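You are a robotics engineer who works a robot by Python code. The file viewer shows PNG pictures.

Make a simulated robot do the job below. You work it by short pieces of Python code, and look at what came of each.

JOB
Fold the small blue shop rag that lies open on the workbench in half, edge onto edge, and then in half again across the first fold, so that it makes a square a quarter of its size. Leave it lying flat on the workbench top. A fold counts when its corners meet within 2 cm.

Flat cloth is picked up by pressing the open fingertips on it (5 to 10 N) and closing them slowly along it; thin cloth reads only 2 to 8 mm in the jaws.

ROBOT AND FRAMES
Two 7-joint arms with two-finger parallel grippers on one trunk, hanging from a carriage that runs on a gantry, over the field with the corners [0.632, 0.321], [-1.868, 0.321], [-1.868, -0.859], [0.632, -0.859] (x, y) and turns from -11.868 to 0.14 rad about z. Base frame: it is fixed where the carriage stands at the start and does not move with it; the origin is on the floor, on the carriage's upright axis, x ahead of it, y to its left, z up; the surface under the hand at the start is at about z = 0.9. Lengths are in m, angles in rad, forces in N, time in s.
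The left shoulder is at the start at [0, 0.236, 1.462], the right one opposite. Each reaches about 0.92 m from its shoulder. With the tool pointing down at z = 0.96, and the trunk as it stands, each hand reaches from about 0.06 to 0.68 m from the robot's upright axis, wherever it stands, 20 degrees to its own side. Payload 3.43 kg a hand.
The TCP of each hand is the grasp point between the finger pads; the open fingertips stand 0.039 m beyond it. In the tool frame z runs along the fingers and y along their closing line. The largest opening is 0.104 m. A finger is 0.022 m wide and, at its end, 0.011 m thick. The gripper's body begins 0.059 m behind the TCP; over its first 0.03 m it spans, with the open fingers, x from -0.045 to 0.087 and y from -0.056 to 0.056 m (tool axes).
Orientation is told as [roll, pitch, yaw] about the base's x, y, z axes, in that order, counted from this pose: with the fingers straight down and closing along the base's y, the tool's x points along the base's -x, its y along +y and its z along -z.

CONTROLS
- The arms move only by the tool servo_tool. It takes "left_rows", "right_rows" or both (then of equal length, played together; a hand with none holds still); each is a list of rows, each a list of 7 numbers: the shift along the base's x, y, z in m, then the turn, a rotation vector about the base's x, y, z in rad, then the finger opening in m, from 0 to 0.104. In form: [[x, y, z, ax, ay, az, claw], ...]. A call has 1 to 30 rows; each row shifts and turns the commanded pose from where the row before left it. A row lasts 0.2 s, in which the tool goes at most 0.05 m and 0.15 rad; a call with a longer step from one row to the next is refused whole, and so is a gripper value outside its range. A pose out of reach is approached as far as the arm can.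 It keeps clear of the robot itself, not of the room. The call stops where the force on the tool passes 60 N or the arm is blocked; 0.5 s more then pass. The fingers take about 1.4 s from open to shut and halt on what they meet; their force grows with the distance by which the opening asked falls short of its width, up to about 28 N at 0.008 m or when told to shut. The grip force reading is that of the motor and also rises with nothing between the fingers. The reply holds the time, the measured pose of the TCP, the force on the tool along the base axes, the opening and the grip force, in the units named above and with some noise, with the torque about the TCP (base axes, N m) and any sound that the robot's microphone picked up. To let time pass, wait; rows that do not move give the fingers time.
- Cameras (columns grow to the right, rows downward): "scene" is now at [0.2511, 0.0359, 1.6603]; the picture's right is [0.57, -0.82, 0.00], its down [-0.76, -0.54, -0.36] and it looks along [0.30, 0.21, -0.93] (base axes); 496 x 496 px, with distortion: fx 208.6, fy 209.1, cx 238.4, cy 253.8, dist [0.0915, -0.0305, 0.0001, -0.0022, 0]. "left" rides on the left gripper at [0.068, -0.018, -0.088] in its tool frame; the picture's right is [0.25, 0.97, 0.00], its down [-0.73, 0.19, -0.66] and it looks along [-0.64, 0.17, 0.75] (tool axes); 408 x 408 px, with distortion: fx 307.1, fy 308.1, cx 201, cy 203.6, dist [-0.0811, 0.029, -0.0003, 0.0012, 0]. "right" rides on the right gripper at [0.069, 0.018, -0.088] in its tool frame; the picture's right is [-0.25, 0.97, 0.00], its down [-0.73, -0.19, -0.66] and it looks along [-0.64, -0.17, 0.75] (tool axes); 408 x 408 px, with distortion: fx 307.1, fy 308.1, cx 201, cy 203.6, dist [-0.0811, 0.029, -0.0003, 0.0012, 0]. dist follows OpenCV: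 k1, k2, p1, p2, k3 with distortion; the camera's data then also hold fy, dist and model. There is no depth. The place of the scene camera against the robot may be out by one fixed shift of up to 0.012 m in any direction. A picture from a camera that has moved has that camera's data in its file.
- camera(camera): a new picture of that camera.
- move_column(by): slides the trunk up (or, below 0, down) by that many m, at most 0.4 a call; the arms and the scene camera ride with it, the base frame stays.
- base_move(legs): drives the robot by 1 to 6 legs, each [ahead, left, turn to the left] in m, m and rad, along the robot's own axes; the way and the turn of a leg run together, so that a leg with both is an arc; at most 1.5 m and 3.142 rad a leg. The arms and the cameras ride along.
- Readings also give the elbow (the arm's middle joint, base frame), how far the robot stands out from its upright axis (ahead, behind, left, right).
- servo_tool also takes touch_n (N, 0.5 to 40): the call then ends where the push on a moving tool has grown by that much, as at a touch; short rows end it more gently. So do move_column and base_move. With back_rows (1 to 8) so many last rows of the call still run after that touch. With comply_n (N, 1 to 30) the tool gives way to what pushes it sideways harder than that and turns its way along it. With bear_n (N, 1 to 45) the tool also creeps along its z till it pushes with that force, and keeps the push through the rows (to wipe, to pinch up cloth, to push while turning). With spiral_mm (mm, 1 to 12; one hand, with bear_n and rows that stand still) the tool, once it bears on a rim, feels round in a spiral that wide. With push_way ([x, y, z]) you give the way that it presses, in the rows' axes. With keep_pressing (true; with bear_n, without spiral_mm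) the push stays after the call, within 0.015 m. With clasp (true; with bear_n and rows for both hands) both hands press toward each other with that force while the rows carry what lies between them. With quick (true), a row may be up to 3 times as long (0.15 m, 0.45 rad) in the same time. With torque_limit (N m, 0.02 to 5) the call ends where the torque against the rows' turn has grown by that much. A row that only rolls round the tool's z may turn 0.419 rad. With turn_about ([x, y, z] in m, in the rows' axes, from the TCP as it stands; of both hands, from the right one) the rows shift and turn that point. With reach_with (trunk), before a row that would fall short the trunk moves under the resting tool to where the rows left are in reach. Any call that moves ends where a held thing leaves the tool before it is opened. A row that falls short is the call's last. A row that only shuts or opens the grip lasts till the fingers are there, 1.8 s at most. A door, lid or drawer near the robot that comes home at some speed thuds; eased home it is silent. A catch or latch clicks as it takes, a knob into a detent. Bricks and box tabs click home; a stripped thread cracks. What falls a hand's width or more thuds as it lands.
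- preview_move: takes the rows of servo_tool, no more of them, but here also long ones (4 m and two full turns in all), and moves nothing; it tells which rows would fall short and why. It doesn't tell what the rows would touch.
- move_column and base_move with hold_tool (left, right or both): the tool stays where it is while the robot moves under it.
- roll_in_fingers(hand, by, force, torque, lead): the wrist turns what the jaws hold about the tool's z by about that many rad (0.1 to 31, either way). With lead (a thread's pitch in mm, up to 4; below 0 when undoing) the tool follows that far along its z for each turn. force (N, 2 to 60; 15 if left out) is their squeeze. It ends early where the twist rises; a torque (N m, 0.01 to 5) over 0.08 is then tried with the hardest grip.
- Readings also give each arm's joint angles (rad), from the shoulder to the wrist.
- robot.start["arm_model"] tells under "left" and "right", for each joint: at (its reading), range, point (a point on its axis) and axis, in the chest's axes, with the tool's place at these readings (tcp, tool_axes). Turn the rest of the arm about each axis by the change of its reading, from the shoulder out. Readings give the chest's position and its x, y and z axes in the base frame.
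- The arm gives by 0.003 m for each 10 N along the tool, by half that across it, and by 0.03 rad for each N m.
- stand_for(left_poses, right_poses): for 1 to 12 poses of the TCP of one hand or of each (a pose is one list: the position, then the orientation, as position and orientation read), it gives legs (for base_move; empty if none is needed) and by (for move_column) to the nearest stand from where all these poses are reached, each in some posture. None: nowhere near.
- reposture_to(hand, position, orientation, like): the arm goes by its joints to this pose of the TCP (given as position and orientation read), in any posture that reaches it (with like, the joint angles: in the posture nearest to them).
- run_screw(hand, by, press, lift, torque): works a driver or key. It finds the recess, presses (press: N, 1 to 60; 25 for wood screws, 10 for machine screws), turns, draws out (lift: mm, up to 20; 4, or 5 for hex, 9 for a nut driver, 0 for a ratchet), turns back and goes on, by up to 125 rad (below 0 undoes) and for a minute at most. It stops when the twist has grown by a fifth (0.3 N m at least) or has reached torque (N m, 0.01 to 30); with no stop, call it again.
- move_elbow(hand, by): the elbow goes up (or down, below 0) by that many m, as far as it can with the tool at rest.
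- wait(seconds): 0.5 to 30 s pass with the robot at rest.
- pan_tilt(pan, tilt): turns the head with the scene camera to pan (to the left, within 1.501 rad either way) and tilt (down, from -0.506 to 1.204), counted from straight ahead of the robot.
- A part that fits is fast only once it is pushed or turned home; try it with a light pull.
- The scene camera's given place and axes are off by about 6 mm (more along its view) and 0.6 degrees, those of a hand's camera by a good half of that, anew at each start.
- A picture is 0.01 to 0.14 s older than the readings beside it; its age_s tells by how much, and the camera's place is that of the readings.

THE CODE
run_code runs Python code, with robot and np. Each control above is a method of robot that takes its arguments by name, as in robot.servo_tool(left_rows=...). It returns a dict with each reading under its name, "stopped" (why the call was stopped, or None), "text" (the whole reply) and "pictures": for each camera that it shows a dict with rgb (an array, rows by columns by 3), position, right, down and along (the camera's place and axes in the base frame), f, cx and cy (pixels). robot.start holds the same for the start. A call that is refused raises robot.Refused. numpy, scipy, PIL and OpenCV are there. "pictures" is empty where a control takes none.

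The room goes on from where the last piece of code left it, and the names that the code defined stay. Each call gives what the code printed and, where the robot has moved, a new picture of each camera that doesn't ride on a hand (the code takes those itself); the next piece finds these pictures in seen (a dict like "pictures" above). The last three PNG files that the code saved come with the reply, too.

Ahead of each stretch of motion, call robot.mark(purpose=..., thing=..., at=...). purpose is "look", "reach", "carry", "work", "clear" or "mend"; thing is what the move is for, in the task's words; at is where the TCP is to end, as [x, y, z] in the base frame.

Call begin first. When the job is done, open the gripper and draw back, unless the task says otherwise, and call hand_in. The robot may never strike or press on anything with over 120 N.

Request:
begin()

```text
The code runs in /workdir/runs/start0.
clock: 0.0
left_position: [0.3501, 0.3923, 1.1078]
left_orientation: [0.001, 0.001, 0.0]
left_wrist_force: [1.3, 0.0, -0.1]
left_ft_torque: [0.01, 0.0, -0.01]
left_opening: 0.1042
left_grasp_force: 0.2
left_joint angles: [0.421, -0.408, 0.806, 1.662, 1.847, 2.861, 1.426]
left_elbow: [0.0294, 0.2508, 1.1791]
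right_position: [0.4003, 0.0494, 1.1845]
right_orientation: [-0.001, 0.002, 0.001]
right_wrist_force: [-0.2, 0.0, 0.6]
right_ft_torque: [-0.03, -0.02, -0.02]
right_opening: 0.1041
right_grasp_force: 0.0
right_joint angles: [-0.62, -0.112, 1.175, 0.998, 1.847, 2.861, 2.466]
right_elbow: [0.1156, -0.154, 1.258]
trunk travel left (down, up): [-0.475, 0.165]
robot x, y, heading: [-0.0009, 0.0024, 0.003]
stands out: [0.462, 0.142, 0.458, 0.335]
chest position: [0.0008, 0.0007, 1.4628]
chest axes: [[1.0, 0.0, 0.0], [0.0, 1.0, 0.0], [0.0, 0.0, 1.0]]
head pan, tilt: [0.613, 1.201]
at 0 s; pictures: scene
```

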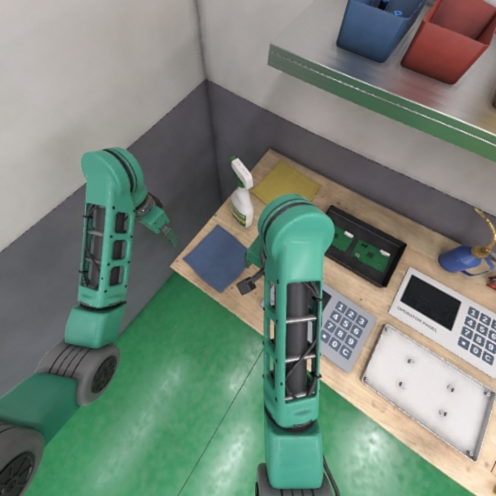

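```python
import numpy as np, cv2
from PIL import Image
print(robot.start.keys())
for k,v in robot.start.items():
    if k not in('pictures','text'): print(k,v)
P={}
for c in ['scene','left','right']:
    r=robot.camera(camera=c)
    p=r['pictures'][c]; P[c]=p
    print(c,{k:v for k,v in p.items() if k!='rgb'})
    Image.fromarray(p['rgb']).resize((992,992),Image.LANCZOS).save(f'{c}.png')
```

```text
dict_keys(['stopped', 'text', 'clock', 'left_position', 'left_orientation', 'left_wrist_force', 'left_ft_torque', 'left_opening', 'left_grasp_force', 'left_joint angles', 'left_elbow', 'right_position', 'right_orientation', 'right_wrist_force', 'right_ft_torque', 'right_opening', 'right_grasp_force', 'right_joint angles', 'right_elbow', 'trunk travel left (down, up)', 'robot x, y, heading', 'stands out', 'chest position', 'chest axes', 'head pan, tilt', 'pictures', 'arm_model'])
stopped None
clock 0.0
left_position [0.3501, 0.3923, 1.1078]
left_orientation [0.001, 0.001, 0.0]
left_wrist_force [1.3, 0.0, -0.1]
left_ft_torque [0.01, 0.0, -0.01]
left_opening 0.1042
left_grasp_force 0.2
left_joint angles [0.421, -0.408, 0.806, 1.662, 1.847, 2.861, 1.426]
left_elbow [0.0294, 0.2508, 1.1791]
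right_position [0.4003, 0.0494, 1.1845]
right_orientation [-0.001, 0.002, 0.001]
right_wrist_force [-0.2, 0.0, 0.6]
right_ft_torque [-0.03, -0.02, -0.02]
right_opening 0.1041
right_grasp_force 0.0
right_joint angles [-0.62, -0.112, 1.175, 0.998, 1.847, 2.861, 2.466]
right_elbow [0.1156, -0.154, 1.258]
trunk travel left (down, up) [-0.475, 0.165]
robot x, y, heading [-0.0009, 0.0024, 0.003]
stands out [0.462, 0.142, 0.458, 0.335]
chest position [0.0008, 0.0007, 1.4628]
chest axes [[1.0, 0.0, 0.0], [0.0, 1.0, 0.0], [0.0, 0.0, 1.0]]
head pan, tilt [0.613, 1.201]
arm_model {'left': {'at': [0.42045, -0.40753, 0.80564, 1.66225, 1.84691, 2.8599, 1.42646], 'range': [[-1.8675, 1.8675], [-1.15192, 2.16421], [-0.45379, 1.65806], [0.03491, 2.56563], [-2.86234, 2.86234], [-2.86234, 2.86234], [-3.00197, 3.00197]], 'point': [[0.0, 0.2359, 0.1028], [0.0, 0.2359, 0.0], [-0.0585, 0.2097, -0.1484], [0.0303, 0.2495, -0.2829], [0.1435, 0.3001, -0.2594], [0.3498, 0.3923, -0.139], [0.3498, 0.3923, -0.209]], 'axis': [[0.0, 0.0, 1.0], [0.4082, -0.9129, 0.0], [0.4082, -0.9129, 0.0], [0.4082, -0.9129, 0.0], [-0.8057, -0.3603, -0.4701], [-0.8569, -0.1246, 0.5001], [0.0, -0.0001, 1.0]], 'slides': [False, False, False, False, False, False, False], 'tcp': [0.3498, 0.3923, -0.3535], 'tool_axes': [[-1.0, 0.0, 0.0], [0.0, 1.0, 0.0001], [0.0, 0.0001, -1.0]]}, 'right': {'at': [-0.61977, -0.1124, 1.17478, 0.99798, 1.84691, 2.86007, 2.46667], 'range': [[-1.8675, 1.8675], [-1.15192, 2.16421], [-0.45379, 1.65806], [0.03491, 2.56563], [-2.86234, 2.86234], [-2.86234, 2.86234], [-3.00197, 3.00197]], 'point': [[0.0, -0.2359, 0.1028], [0.0, -0.2359, 0.0], [-0.0148, -0.2465, -0.1607], [0.1151, -0.1538, -0.2066], [0.216, -0.0818, -0.1831], [0.4, 0.0495, -0.0627], [0.4, 0.0495, -0.1327]], 'axis': [[0.0, 0.0, -1.0], [0.5809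, -0.814, 0.0], [0.5809, -0.814, 0.0], [0.5809, -0.814, 0.0], [0.7184, 0.5127, 0.4701], [0.541, 0.6761, -0.5002], [0.0, 0.0, -1.0]], 'slides': [False, False, False, False, False, False, False], 'tcp': [0.4, 0.0495, -0.2772], 'tool_axes': [[-1.0, 0.0, 0.0], [0.0, 1.0, 0.0], [0.0, 0.0, -1.0]]}}
scene {'position': array([0.2511, 0.0359, 1.6603]), 'right': array([ 0.5748, -0.8183,  0.    ]), 'down': array([-0.7627, -0.5358, -0.3624]), 'along': array([ 0.2965,  0.2083, -0.932 ]), 'f': 208.6, 'cx': 238.4, 'cy': 253.8, 'fy': 209.1, 'dist': array([ 0.0915, -0.0305,  0.0001, -0.0022,  0.    ]), 'model': 'radial', 'age_s': 0.054}
left {'position': array([0.281 , 0.3745, 1.1962]), 'right': array([-2.528e-01,  9.675e-01, -1.000e-04]), 'down': array([0.7282, 0.1903, 0.6583]), 'along': array([ 0.637 ,  0.1664, -0.7527]), 'f': 307.1, 'cx': 201.0, 'cy': 203.6, 'fy': 308.1, 'dist': array([-0.0811,  0.029 , -0.0003,  0.0012,  0.    ]), 'model': 'radial', 'age_s': 0.044}
right {'position': array([0.3316, 0.0665, 1.2738]), 'right': array([0.2534, 0.9674, 0.0013]), 'down': array([ 0.7293, -0.1919,  0.6567]), 'along': array([ 0.6356, -0.1656, -0.7542]), 'f': 307.1, 'cx': 201.0, 'cy': 203.6, 'fy': 308.1, 'dist': array([-0.0811,  0.029 , -0.0003,  0.0012,  0.    ]), 'model': 'radial', 'age_s': 0.021}
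at 0 s; pictures: scene.png, left.png, right.png
```

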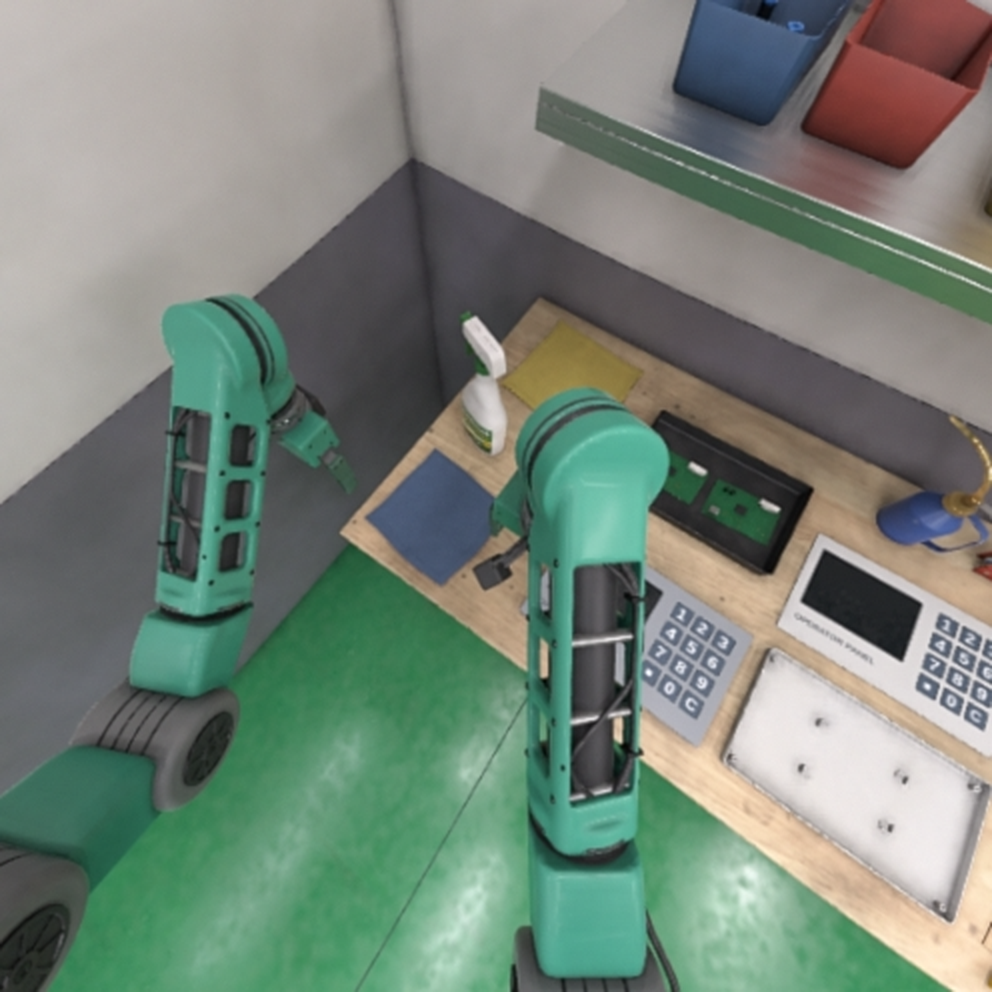

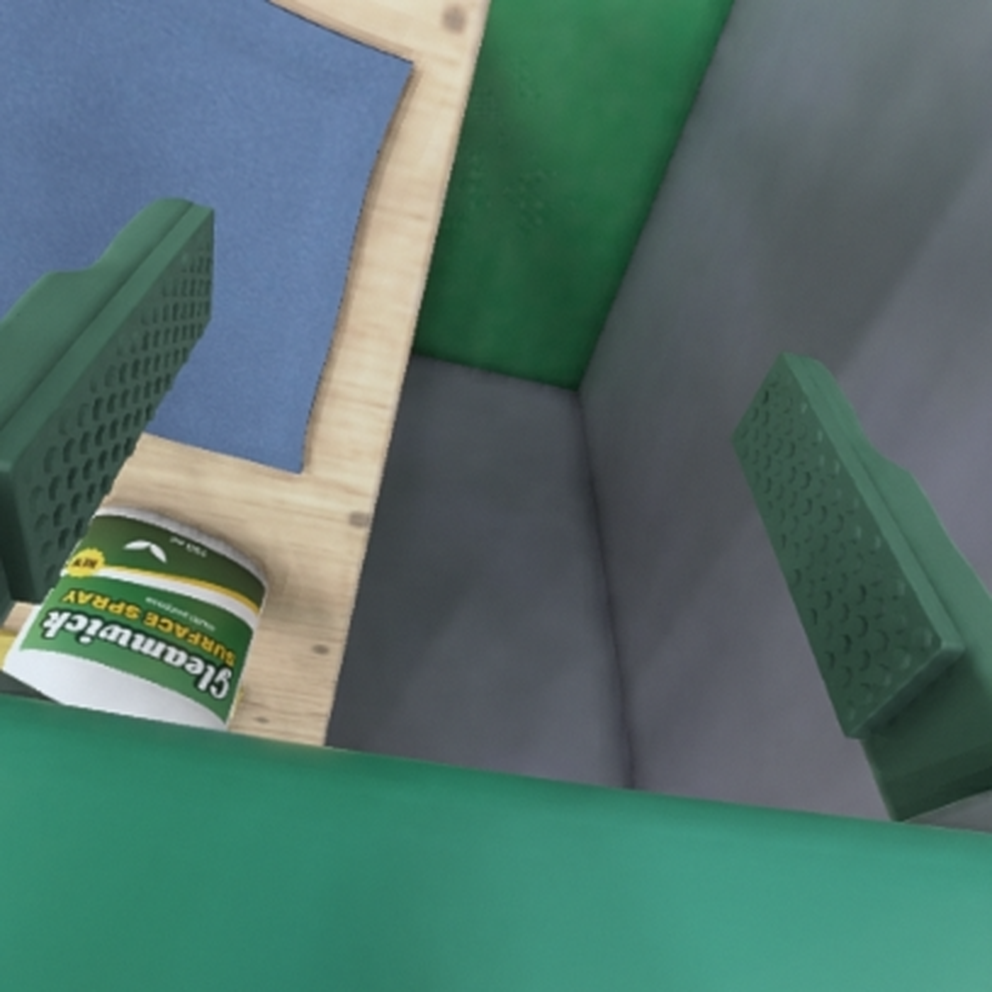

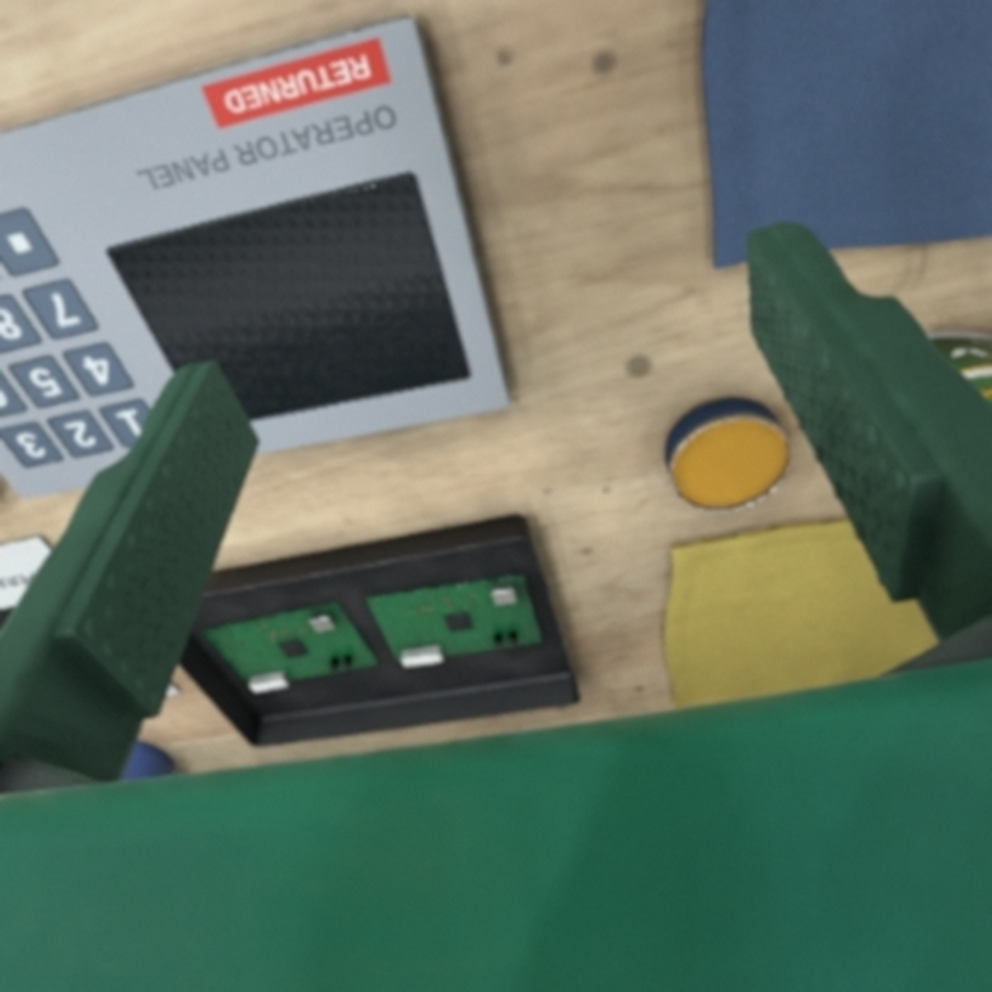

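```python
def KD(p): return np.array([[p['f'],0,p['cx']],[0,p.get('fy',p['f']),p['cy']],[0,0,1.]]), np.array(p.get('dist',np.zeros(5)),float)
def Rm(p):
    R=np.array([p['right'],p['down'],p['along']],float); return R
def ray(p,u,v):
    K,D=KD(p)
    x=cv2.undistortPointsIter(np.array([[[u,v]]],float),K,D,None,None,(3,100,1e-10))[0,0]
    d=Rm(p).T@np.array([x[0],x[1],1]); return np.array(p['position'],float),d/np.linalg.norm(d)
def onz(p,u,v,z):
    o,d=ray(p,u,v); return o+d*(z-o[2])/d[2]
def proj(p,X):
    K,D=KD(p); X=np.atleast_2d(np.array(X,float))
    Xc=(X-np.array(p['position']))@Rm(p).T
    x=Xc[:,0]/Xc[:,2]; y=Xc[:,1]/Xc[:,2]; r2=x*x+y*y
    k=1+D[0]*r2+D[1]*r2**2+D[4]*r2**3
    xd=x*k+2*D[2]*x*y+D[3]*(r2+2*x*x); yd=y*k+D[2]*(r2+2*y*y)+2*D[3]*x*y
    out=np.stack([K[0,0]*xd+K[0,2],K[1,1]*yd+K[1,2]],1)
    out[(Xc[:,2]<=0)|(r2>3)]=-1e3
    return out
def tri(obs):
    A=np.zeros((3,3));b=np.zeros(3)
    for p,u,v in obs:
        o,d=ray(p,u,v); M=np.eye(3)-np.outer(d,d); A+=M;b+=M@o
    X=np.linalg.solve(A,b)
    return X,[round(float(np.linalg.norm(np.cross(X-ray(p,u,v)[0],ray(p,u,v)[1]))),4) for p,u,v in obs]
def ortho(p,z,x0=0.2,x1=0.7,y0=0.0,y1=0.5,res=0.0005,grid=True):
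    # top view: up = +x, left = +y
    xs=np.arange(x1,x0,-res); ys=np.arange(y1,y0,-res)
    Y,X=np.meshgrid(ys,xs)
    uv=proj(p,np.stack([X.ravel(),Y.ravel(),np.full(X.size,z)],1)).astype(np.float32)
    im=cv2.remap(p['rgb'],uv[:,0].reshape(X.shape),uv[:,1].reshape(X.shape),cv2.INTER_CUBIC)
    im=np.ascontiguousarray(im)
    if grid:
        for x in np.arange(np.ceil(x0/0.05)*0.05,x1,0.05):
            r=int(round((x1-x)/res)); cv2.line(im,(0,r),(im.shape[1],r),(255,255,255),1); cv2.putText(im,f'{x:.2f}',(2,r-3),0,0.5,(255,0,0),1)
        for y in np.arange(np.ceil(y0/0.05)*0.05,y1,0.05):
            c=int(round((y1-y)/res)); cv2.line(im,(c,0),(c,im.shape[0]),(255,255,255),1); cv2.putText(im,f'{y:.2f}',(c+2,14),0,0.5,(255,0,0),1)
    return im
s=lambda u,v,n:((u+.5)*n/992-.5,(v+.5)*n/992-.5)
print(tri([(P['scene'],*s(366,517,496)),(P['left'],*s(413,63,408))]))
print(tri([(P['scene'],*s(435,449,496)),(P['left'],*s(302,473,408))]))
for c in P:
    Image.fromarray(ortho(P[c],0.9,0.2,0.7,-0.05,0.45)).save(f'o_{c}.png')
```

```text
(array([0.34593229, 0.36339497, 0.91257045]), [0.0073, 0.0073])
(array([0.54324982, 0.34587934, 0.90439133]), [0.0056, 0.0056])
at 0 s; pictures: o_scene.png, o_left.png, o_right.png
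```

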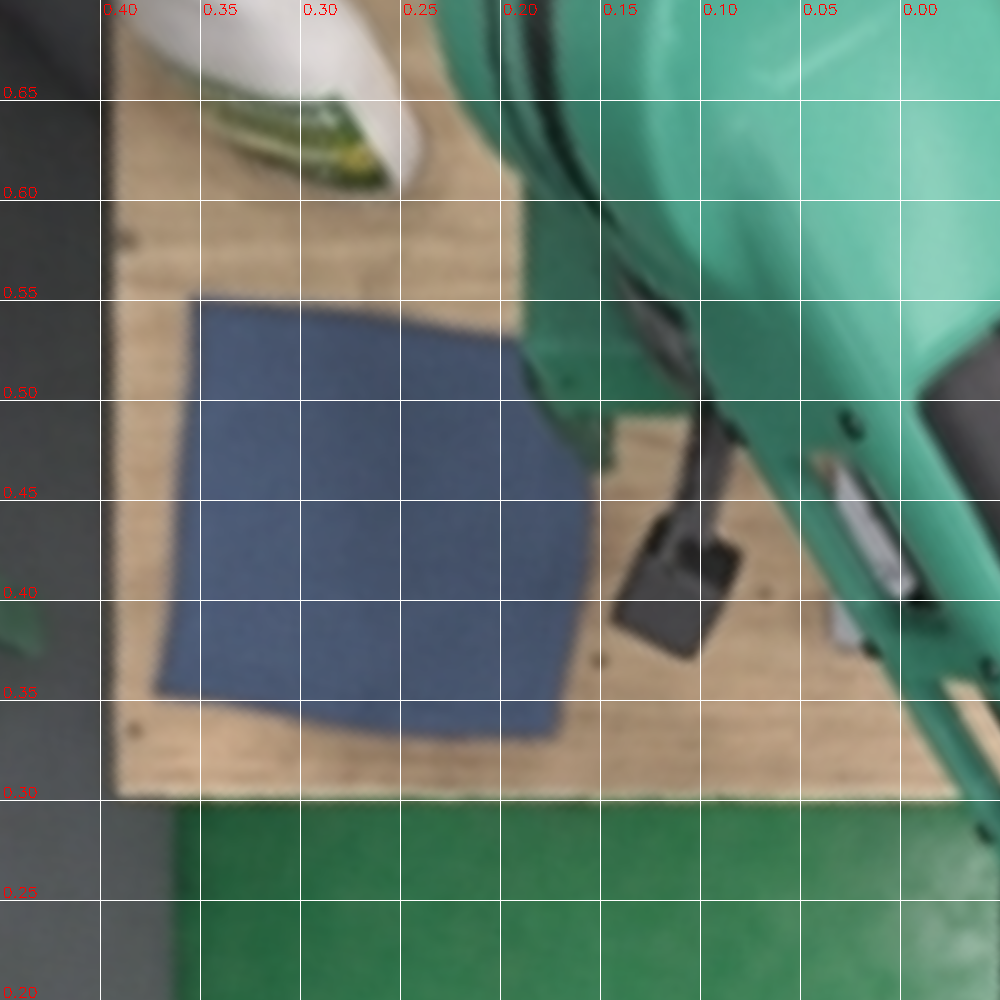

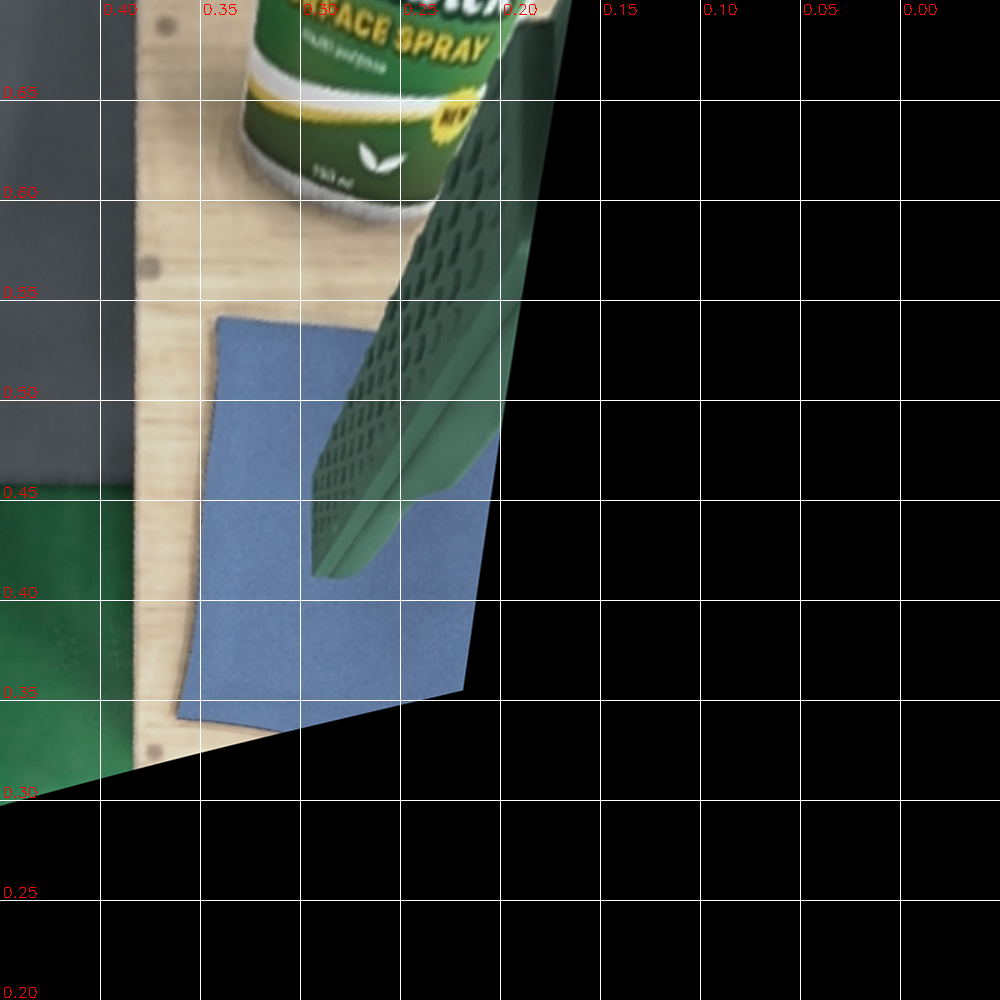

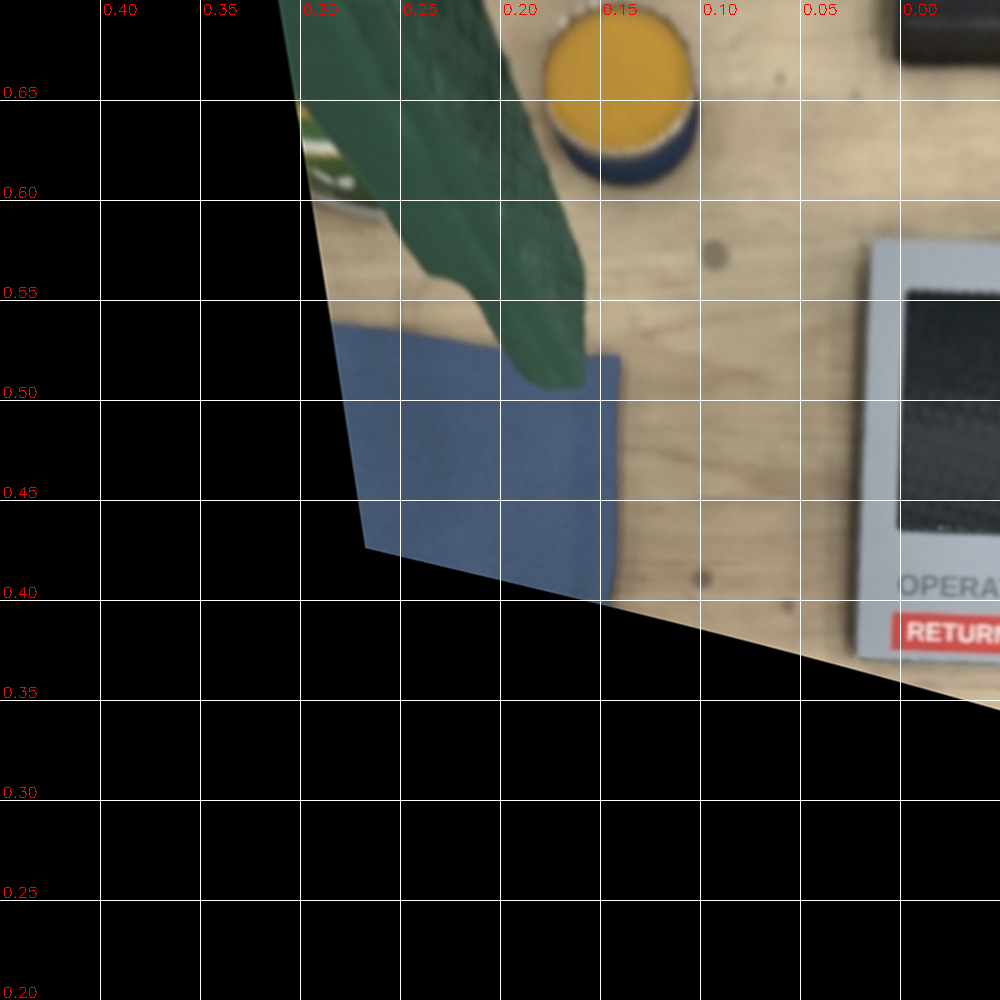

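```python
def crop(p,u0,v0,u1,v1,k,name):
    im=Image.fromarray(p['rgb']).crop((u0,v0,u1,v1)); im.resize((im.width*k,im.height*k),Image.BICUBIC).save(name)
def avg(c,n=6):
    ps=[robot.camera(camera=c)['pictures'][c] for i in range(n)]
    p=dict(ps[-1]); p['rgb']=np.mean([q['rgb'] for q in ps],0).round().astype(np.uint8)
    for k in('position','right','down','along'): p[k]=np.mean([q[k] for q in ps],0)
    return p
for c in P: P[c]=avg(c)
crop(P['left'],40,0,220,220,5,'a.png')
crop(P['scene'],160,130,330,310,6,'b.png')
# bottle head: ray against planes x=const
for nm,(u,v) in dict(nozzle=(466,315),back=(500,372),neck=(483,372),base=(490,452)).items():
    o,d=ray(P['scene'],*s(u,v,496))
    print(nm,[ (o+d*(x-o[0])/d[0]).round(3).tolist() for x in (0.58,0.61,0.64,0.67)])
for nm,(u,v) in dict(shelf_top=(541,87),shelf_bot=(536,130),shelf_r=(990,322)).items():
    print(nm,[onz(P['scene'],*s(u,v,496),z).round(3).tolist() for z in (1.3,1.35,1.4,1.45)])
print('bench back', onz(P['scene'],*s(541,298,496),0.9))
```

```text
nozzle [[0.58, 0.284, 1.258], [0.61, 0.306, 1.221], [0.64, 0.329, 1.185], [0.67, 0.352, 1.148]]
back [[0.58, 0.229, 1.193], [0.61, 0.247, 1.15], [0.64, 0.264, 1.108], [0.67, 0.282, 1.065]]
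neck [[0.58, 0.257, 1.173], [0.61, 0.277, 1.129], [0.64, 0.297, 1.084], [0.67, 0.317, 1.04]]
base [[0.58, 0.238, 0.962], [0.61, 0.256, 0.898], [0.64, 0.274, 0.835], [0.67, 0.293, 0.771]]
shelf_top [[0.93, 0.403, 1.3], [0.836, 0.352, 1.35], [0.742, 0.301, 1.4], [0.648, 0.25, 1.45]]
shelf_bot [[0.85, 0.36, 1.3], [0.767, 0.315, 1.35], [0.684, 0.27, 1.4], [0.6, 0.225, 1.45]]
shelf_r [[0.843, -0.202, 1.3], [0.761, -0.169, 1.35], [0.679, -0.136, 1.4], [0.597, -0.103, 1.45]]
bench back [1.01567141 0.38802335 0.9       ]
at 0 s; pictures: a.png, b.png
```

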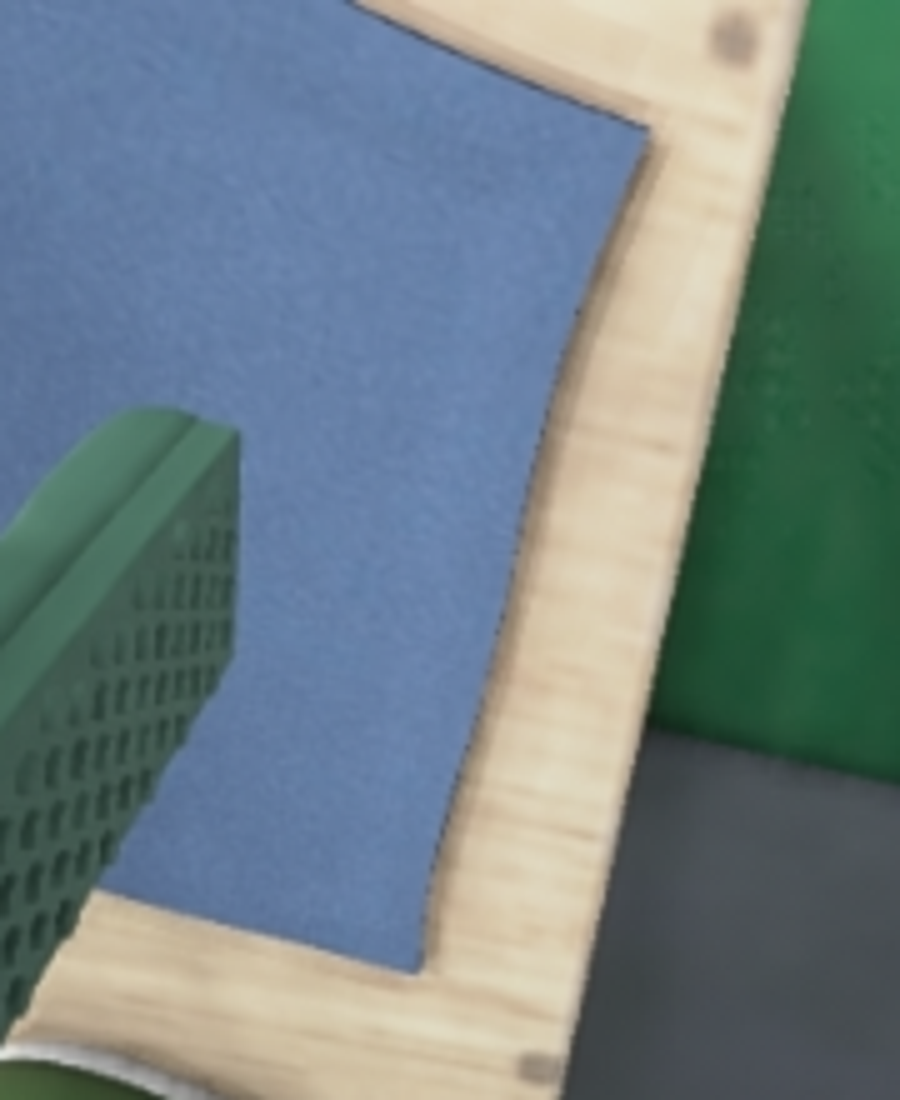

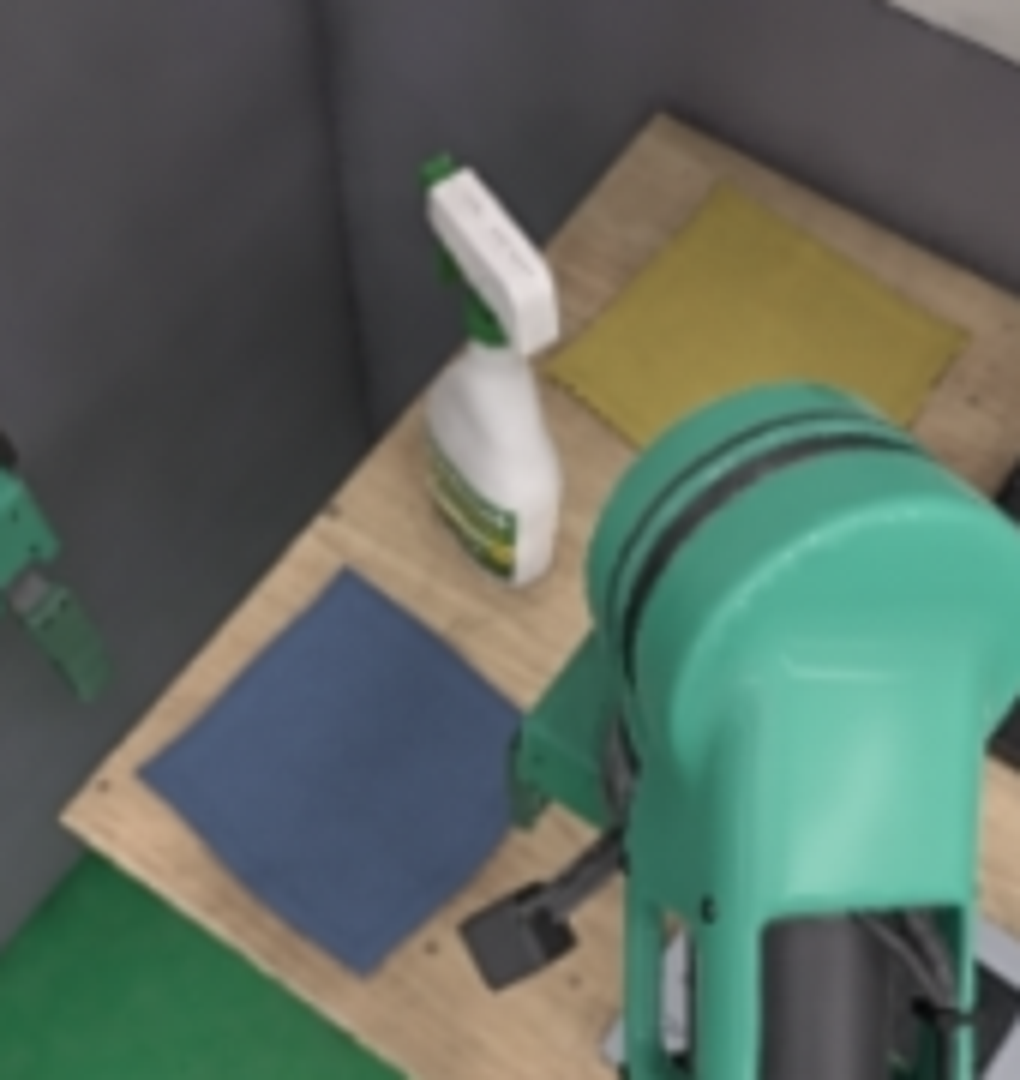

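```python
from scipy import ndimage as ni
def blue(im):
    f=im.astype(float); return (f[...,2]-f[...,0])/(f.sum(-1)+1)
im=ortho(P['left'],0.902,0.33,0.55,0.32,0.38,0.00025,grid=False)
b=blue(im)
ed=[]
for r in range(b.shape[0]):
    row=ni.gaussian_filter1d(b[r],1.5); i=np.where(row>0.04)[0]
    if len(i) and i[0]>0:
        i=i[0]; t=i-1+(0.04-row[i-1])/(row[i]-row[i-1]); ed.append((0.55-r*0.00025,0.38-t*0.00025))
ed=np.array(ed); ed=ed[(ed[:,0]>0.345)&(ed[:,0]<0.538)]
W=np.full((600,1000,3),255,np.uint8)
c=np.polyfit(ed[:,0],ed[:,1],1); res=ed[:,1]-np.polyval(c,ed[:,0])
for x,rr in zip(ed[:,0],ni.gaussian_filter1d(res,4)): cv2.circle(W,(int((x-0.341)*5000),int(300-rr*80000)),1,(0,0,0),-1)
Image.fromarray(W).save('a.png'); print(c)
th=-0.1
from scipy.spatial.transform import Rotation as Rot
def rows_to(p0,p1,rv,op): return [list(np.array(p1)-np.array(p0))+list(rv)+[op]]
L0=robot.start['left_position'];R0=robot.start['right_position']
for yl,yr in [(th-np.pi/2,th+np.pi/2),(th,th)]:
    r=robot.preview_move(left_rows=rows_to(L0,[0.515,0.33,0.94],[0,0,yl],0.04)+[[-0.08,0,0.08,0,0,0,0.0],[-0.08,0,-0.07,0,-0.8,0,0.0]],right_rows=rows_to(R0,[0.50,0.155,0.94],[0,0,yr],0.04)+[[-0.08,0,0.08,0,0,0,0.0],[-0.08,0,-0.07,0,-0.8,0,0.0]])
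    print(r['text'])
```

```text
[-0.09497526  0.39092521]
left hand would fall short: row 3 (row 3: joint 5 at its end (1 is at the shoulder); short by 0.042 m and 0.314 rad; another posture of the arm reaches the last pose; with reach_with the robot looks for a place from which the rows are in reach)
left hand would fall short: row 3 (row 3: joint 5 at its end (1 is at the shoulder); short by 0.042 m and 0.314 rad; another posture of the arm reaches the last pose; with reach_with the robot looks for a place from which the rows are in reach)
right hand would fall short: row 1, 2, 3 (row 1: joint 7 at its end (1 is at the shoulder); short by 0.121 m and 0.052 rad; another posture of the arm reaches the last pose; with reach_with the robot looks for a place from which the rows are in reach)
at 0 s; pictures: scene, a.png
```

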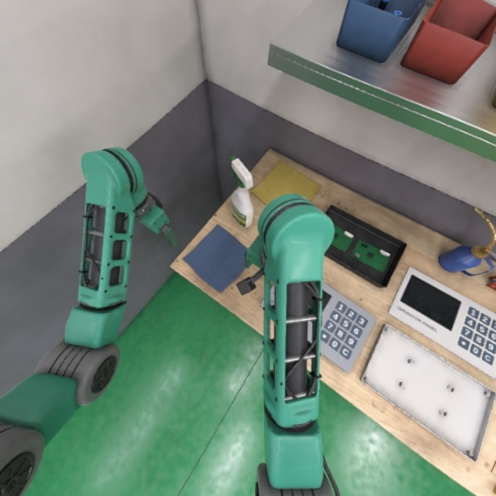

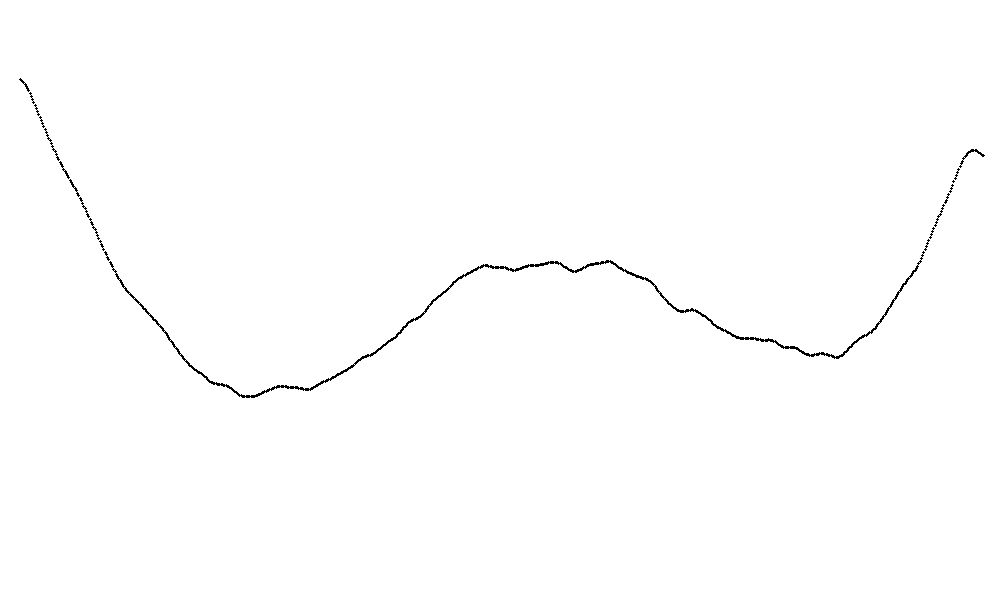

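```python
u=np.array([np.cos(th),np.sin(th),0]); v=np.array([-np.sin(th),np.cos(th),0]); Z=np.array([0,0,1.])
def arc(tilt,n=10,d=0.13,h=0.07):
    rows=[];prev=np.zeros(3)
    for i in range(1,n+1):
        a=np.pi*i/n; p=-u*d*(1-np.cos(a))/2+Z*h*np.sin(a)
        rows.append(list(p-prev)+list(-v*tilt/n)+[0.0]);prev=p
    return rows
for tilt in (0,0.3,0.5,0.7,0.9):
    r=robot.preview_move(left_rows=rows_to(L0,[0.515,0.33,0.94],[0,0,th-np.pi/2],0.04)+arc(tilt),right_rows=rows_to(R0,[0.50,0.155,0.94],[0,0,th+np.pi/2],0.04)+arc(tilt))
    print(tilt,r['text'])
print(r.keys())
AM=robot.start['arm_model']
def fk(side,q,chest=np.array([0.0008,0.0007,1.4628])):
    m=AM[side]; R=np.eye(3); t=np.zeros(3); pts=[]
    for i in range(7):
        a=R@np.array(m['axis'][i]); p=R@np.array(m['point'][i])+t; pts.append(p+chest)
        Ri=Rot.from_rotvec(a/np.linalg.norm(a)*(q[i]-m['at'][i])).as_matrix()
        R=Ri@R; t=Ri@(t-p)+p
    return R@np.array(m['tcp'])+t+chest, R@np.array(m['tool_axes']).T, np.array(pts)
print(fk('left',robot.start['left_joint angles']))
```

```text
0 every row is in reach
0.3 every row is in reach
0.5 left hand would fall short: row 10, 11 (row 10: joint 5 at its end (1 is at the shoulder); short by 0.008 m and 0.017 rad; another posture of the arm reaches the last pose; with reach_with the robot looks for a place from which the rows are in reach)
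0.7 left hand would fall short: row 9, 10, 11 (row 9: joint 5 at its end (1 is at the shoulder); short by 0.023 m and 0.07 rad; another posture of the arm reaches the last pose; with reach_with the robot looks for a place from which the rows are in reach)
0.9 left hand would fall short: row 7, 8, 9, 10, 11 (row 7: joint 5 at its end (1 is at the shoulder); short by 0.008 m and 0.035 rad; another posture of the arm reaches the last pose; with reach_with the robot looks for a place from which the rows are in reach)
dict_keys(['stopped', 'text', 'left hand would fall short', 'pictures'])
(array([0.35045007, 0.3929297 , 1.1091936 ]), array([[-9.99999809e-01, -5.98072068e-04, -1.58396107e-04],
       [-5.97903493e-04,  9.99999262e-01, -1.06215701e-03],
       [ 1.59031235e-04, -1.06206211e-03, -9.99999428e-01]]), array([[ 8.00000000e-04,  2.36600000e-01,  1.56560000e+00],
       [ 8.00000000e-04,  2.36600000e-01,  1.46280000e+00],
       [-5.77492315e-02,  2.10339326e-01,  1.31443014e+00],
       [ 3.10153616e-02,  2.50182113e-01,  1.17991944e+00],
       [ 1.44195228e-01,  3.00847820e-01,  1.20337480e+00],
       [ 3.50484029e-01,  3.93178982e-01,  1.32369345e+00],
       [ 3.50472949e-01,  3.93097631e-01,  1.25369350e+00]]))
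at 0 s; pictures: scene
```

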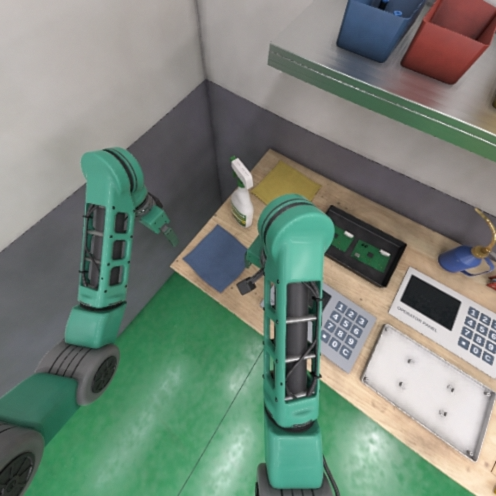

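```python
R_down=np.diag([-1.,1,-1])
def Rof(o): return Rot.from_euler('xyz',o)
ST=robot.start
def pose(side): return np.array(ST[side+'_position']),Rof(ST[side+'_orientation'])
def show(r,sides=('left','right')):
    global ST
    if 'left_position' in r: ST=r
    print('stopped',r['stopped'],'t',r.get('clock'))
    for sd in sides: print(sd,r[sd+'_position'],r[sd+'_orientation'],'F',r[sd+'_wrist_force'],'T',r[sd+'_ft_torque'],'op',r[sd+'_opening'],'g',r[sd+'_grasp_force'])
    for k in r:
        if 'sound' in k or 'heard' in k or 'short' in k: print(k,r[k])
def ease(n):
    t=np.arange(1,n+1)/n; return 0.5*t+0.5*(1-np.cos(np.pi*t))/2
def line(side,p1,R1,op,n,op0=None):
    p0,R0=pose(side); rv=(R1*R0.inv()).as_rotvec(); e=ease(n); de=np.diff(np.r_[0,e])
    return [[float(x) for x in list((np.array(p1)-p0)*d)+list(rv*d)+[op]] for d in de]
ML=np.array([0.441,0.351,0]);MR=np.array([0.421,0.1505,0]);C=(ML+MR)/2
RL=Rof([0,0,th-np.pi/2]);RR=Rof([0,0,th+np.pi/2])
pl=C+v*0.075+Z*1.04; pr=C-v*0.075+Z*1.04
lr=line('left',pl,RL,0.05,15); rr=line('right',pr,RR,0.05,15)
print(np.abs(np.array(lr)).max(0))
pv=robot.preview_move(left_rows=lr+[[0,0,-0.1,0,0,0,0.05]],right_rows=rr+[[0,0,-0.1,0,0,0,0.05]]); print(pv['text'])
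if pv['text'].startswith('every row'):
    robot.mark(purpose='reach',thing='blue shop rag',at=[float(pl[0]),float(pl[1]),0.94])
    r=robot.servo_tool(left_rows=lr,right_rows=rr); show(r); print(r['text'])
    P0=dict(P)
    for c in('left','right'):
        P[c]=avg(c,4); Image.fromarray(P[c]['rgb']).resize((1020,1020),Image.BICUBIC).save(c+'.png')
```

```text
[7.56575531e-03 5.72859030e-03 5.80351490e-03 1.36200373e-04
 6.81569934e-06 1.43016028e-01 5.00000000e-02]
every row is in reach
stopped None t 3.8
left [0.4386, 0.3241, 1.0408] [-0.001, -0.006, -1.673] F [-0.5, 0.6, 0.1] T [0.01, 0.01, -0.01] op 0.0497 g 0.0
right [0.4226, 0.1773, 1.0405] [0.006, -0.002, 1.471] F [-0.6, 0.4, -0.1] T [0.02, 0.03, -0.04] op 0.0496 g 0.0
clock: 3.8
left_position: [0.4386, 0.3241, 1.0408]
left_orientation: [-0.001, -0.006, -1.673]
left_wrist_force: [-0.5, 0.6, 0.1]
left_ft_torque: [0.01, 0.01, -0.01]
left_opening: 0.0497
left_grasp_force: 0.0
left_joint angles: [0.202, -0.258, 0.81, 1.288, 2.281, 2.339, 0.401]
left_elbow: [0.074, 0.2505, 1.1919]
right_position: [0.4226, 0.1773, 1.0405]
right_orientation: [0.006, -0.002, 1.471]
right_wrist_force: [-0.6, 0.4, -0.1]
right_ft_torque: [0.02, 0.03, -0.04]
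right_opening: 0.0496
right_grasp_force: 0.0
right_joint angles: [-0.771, 0.37, 0.59, 0.716, 2.447, 2.07, 1.744]
right_elbow: [0.1526, -0.0865, 1.2538]
left joints allow a turn about the tool's z of: [3.491, -2.618]
right joints allow a turn about the tool's z of: [1.222, -4.887]
trunk travel left (down, up): [-0.475, 0.165]
robot x, y, heading: [-0.0009, 0.0024, 0.003]
stands out: [0.501, 0.121, 0.422, 0.336]
chest position: [-0.0001, -0.0009, 1.4652]
chest axes: [[1.0, 0.0, 0.0], [0.0, 1.0, 0.0], [0.0, 0.0, 1.0]]
head pan, tilt: [0.613, 1.201]
at 4 s; pictures: scene, left.png, right.png
```

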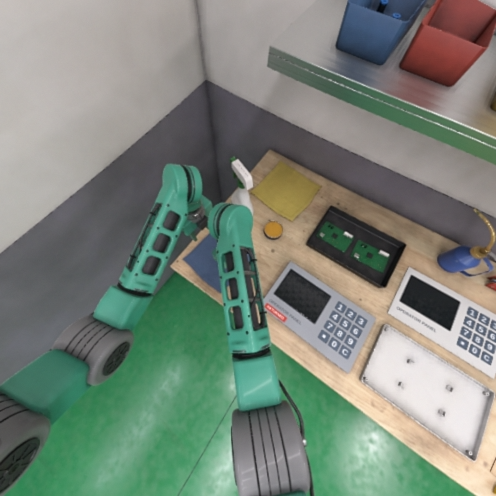

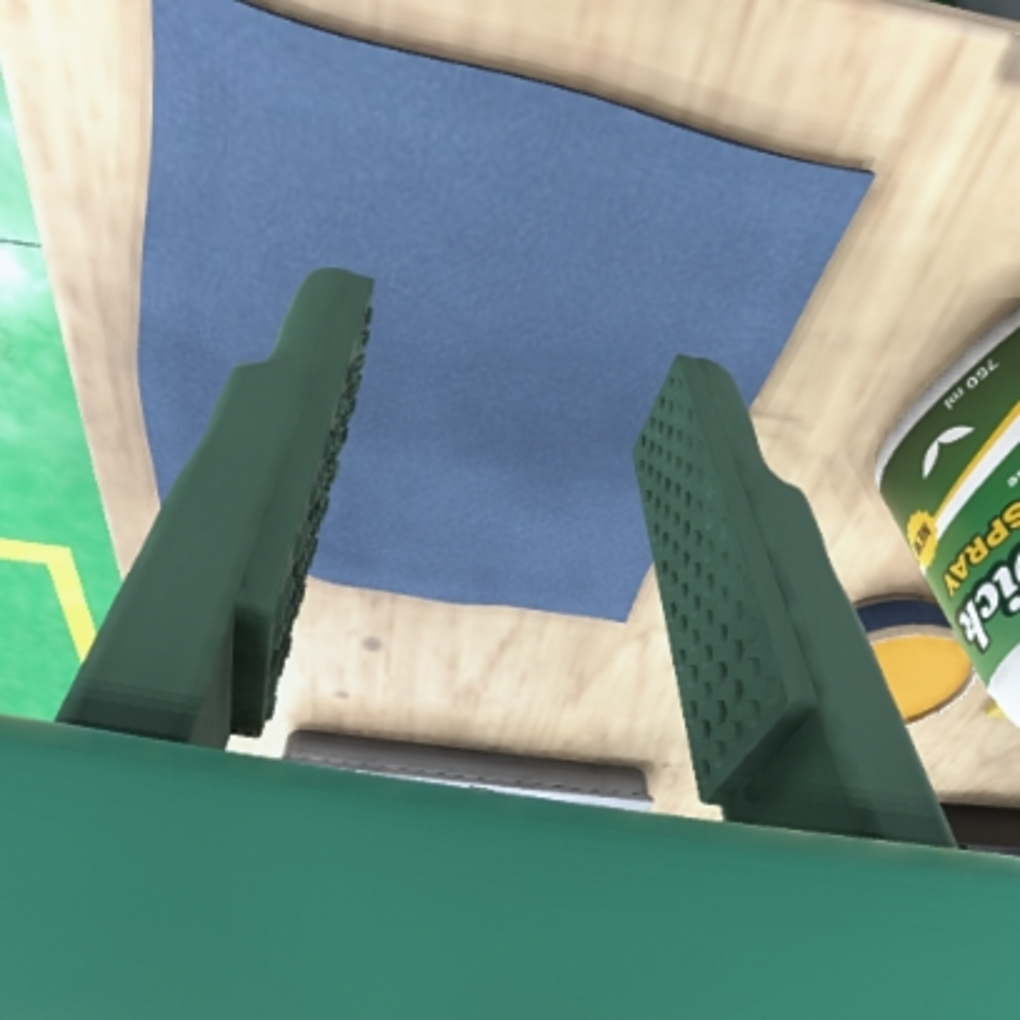

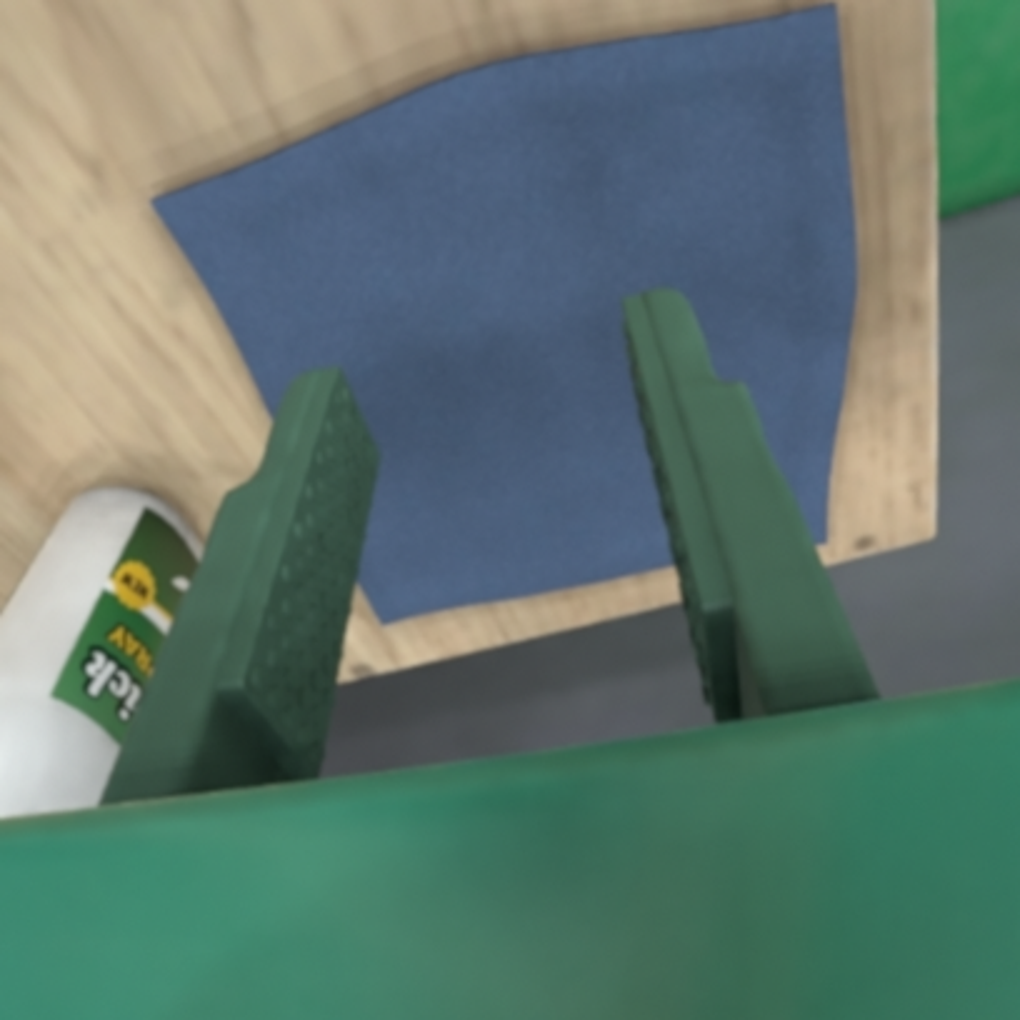

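```python
S=lambda a,b:((a+.5)/2.5-.5,(b+.5)/2.5-.5)
obs=dict(
 FL=[(P['left'],*S(875,173)),(P['right'],*S(384,625)),(P0['left'],*s(302,473,408))],
 FR=[(P['left'],*S(626,622)),(P['right'],*S(151,201)),(P0['right'],*s(715,268,408))],
 NL=[(P['right'],*S(826,542)),(P0['left'],*s(413,63,408))],
 NR=[(P['right'],*S(836,3))])
for k,o in obs.items():
    print(k,[onz(*x,0.902).round(4).tolist() for x in o], tri(o) if len(o)>1 else '')
def tool2base(side,x):
    p,R=pose(side); return p+R.as_matrix()@R_down@np.array(x)
for sd in('left','right'):
    im=cv2.resize(P[sd]['rgb'],None,fx=2.5,fy=2.5,interpolation=cv2.INTER_CUBIC)
    for sx in(-1,1):
        for sy in(-1,1):
            q=proj(P[sd],tool2base(sd,[sx*0.011,sy*0.0248,0.039]))[0]; print(sd,sx,sy,((q+.5)*2.5-.5).round())
    Image.fromarray(ortho(P[sd],0.902,0.28,0.6,0.08,0.4,0.0004)).save('o_'+sd+'.png')
```

```text
FL [[0.5436, 0.3423, 0.902], [0.5416, 0.3406, 0.902], [0.5394, 0.3426, 0.902]] (array([0.54304666, 0.34229349, 0.89984081]), [0.0015, 0.0004, 0.0013])
FR [[0.5225, 0.14, 0.902], [0.5227, 0.1452, 0.902], [0.5215, 0.1402, 0.902]] (array([0.52134759, 0.14235857, 0.90383934]), [0.0003, 0.0025, 0.0025])
NL [[0.3486, 0.3586, 0.902], [0.3407, 0.362, 0.902]] (array([0.34472745, 0.36283117, 0.89664759]), [0.003, 0.003])
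NR [[0.3281, 0.1643, 0.902]] 
left -1 -1 [362. 370.]
left -1 1 [609. 425.]
left 1 -1 [380. 263.]
left 1 1 [650. 329.]
right -1 -1 [406. 426.]
right -1 1 [652. 372.]
right 1 -1 [367. 330.]
right 1 1 [635. 265.]
at 4 s; pictures: o_left.png, o_right.png
```

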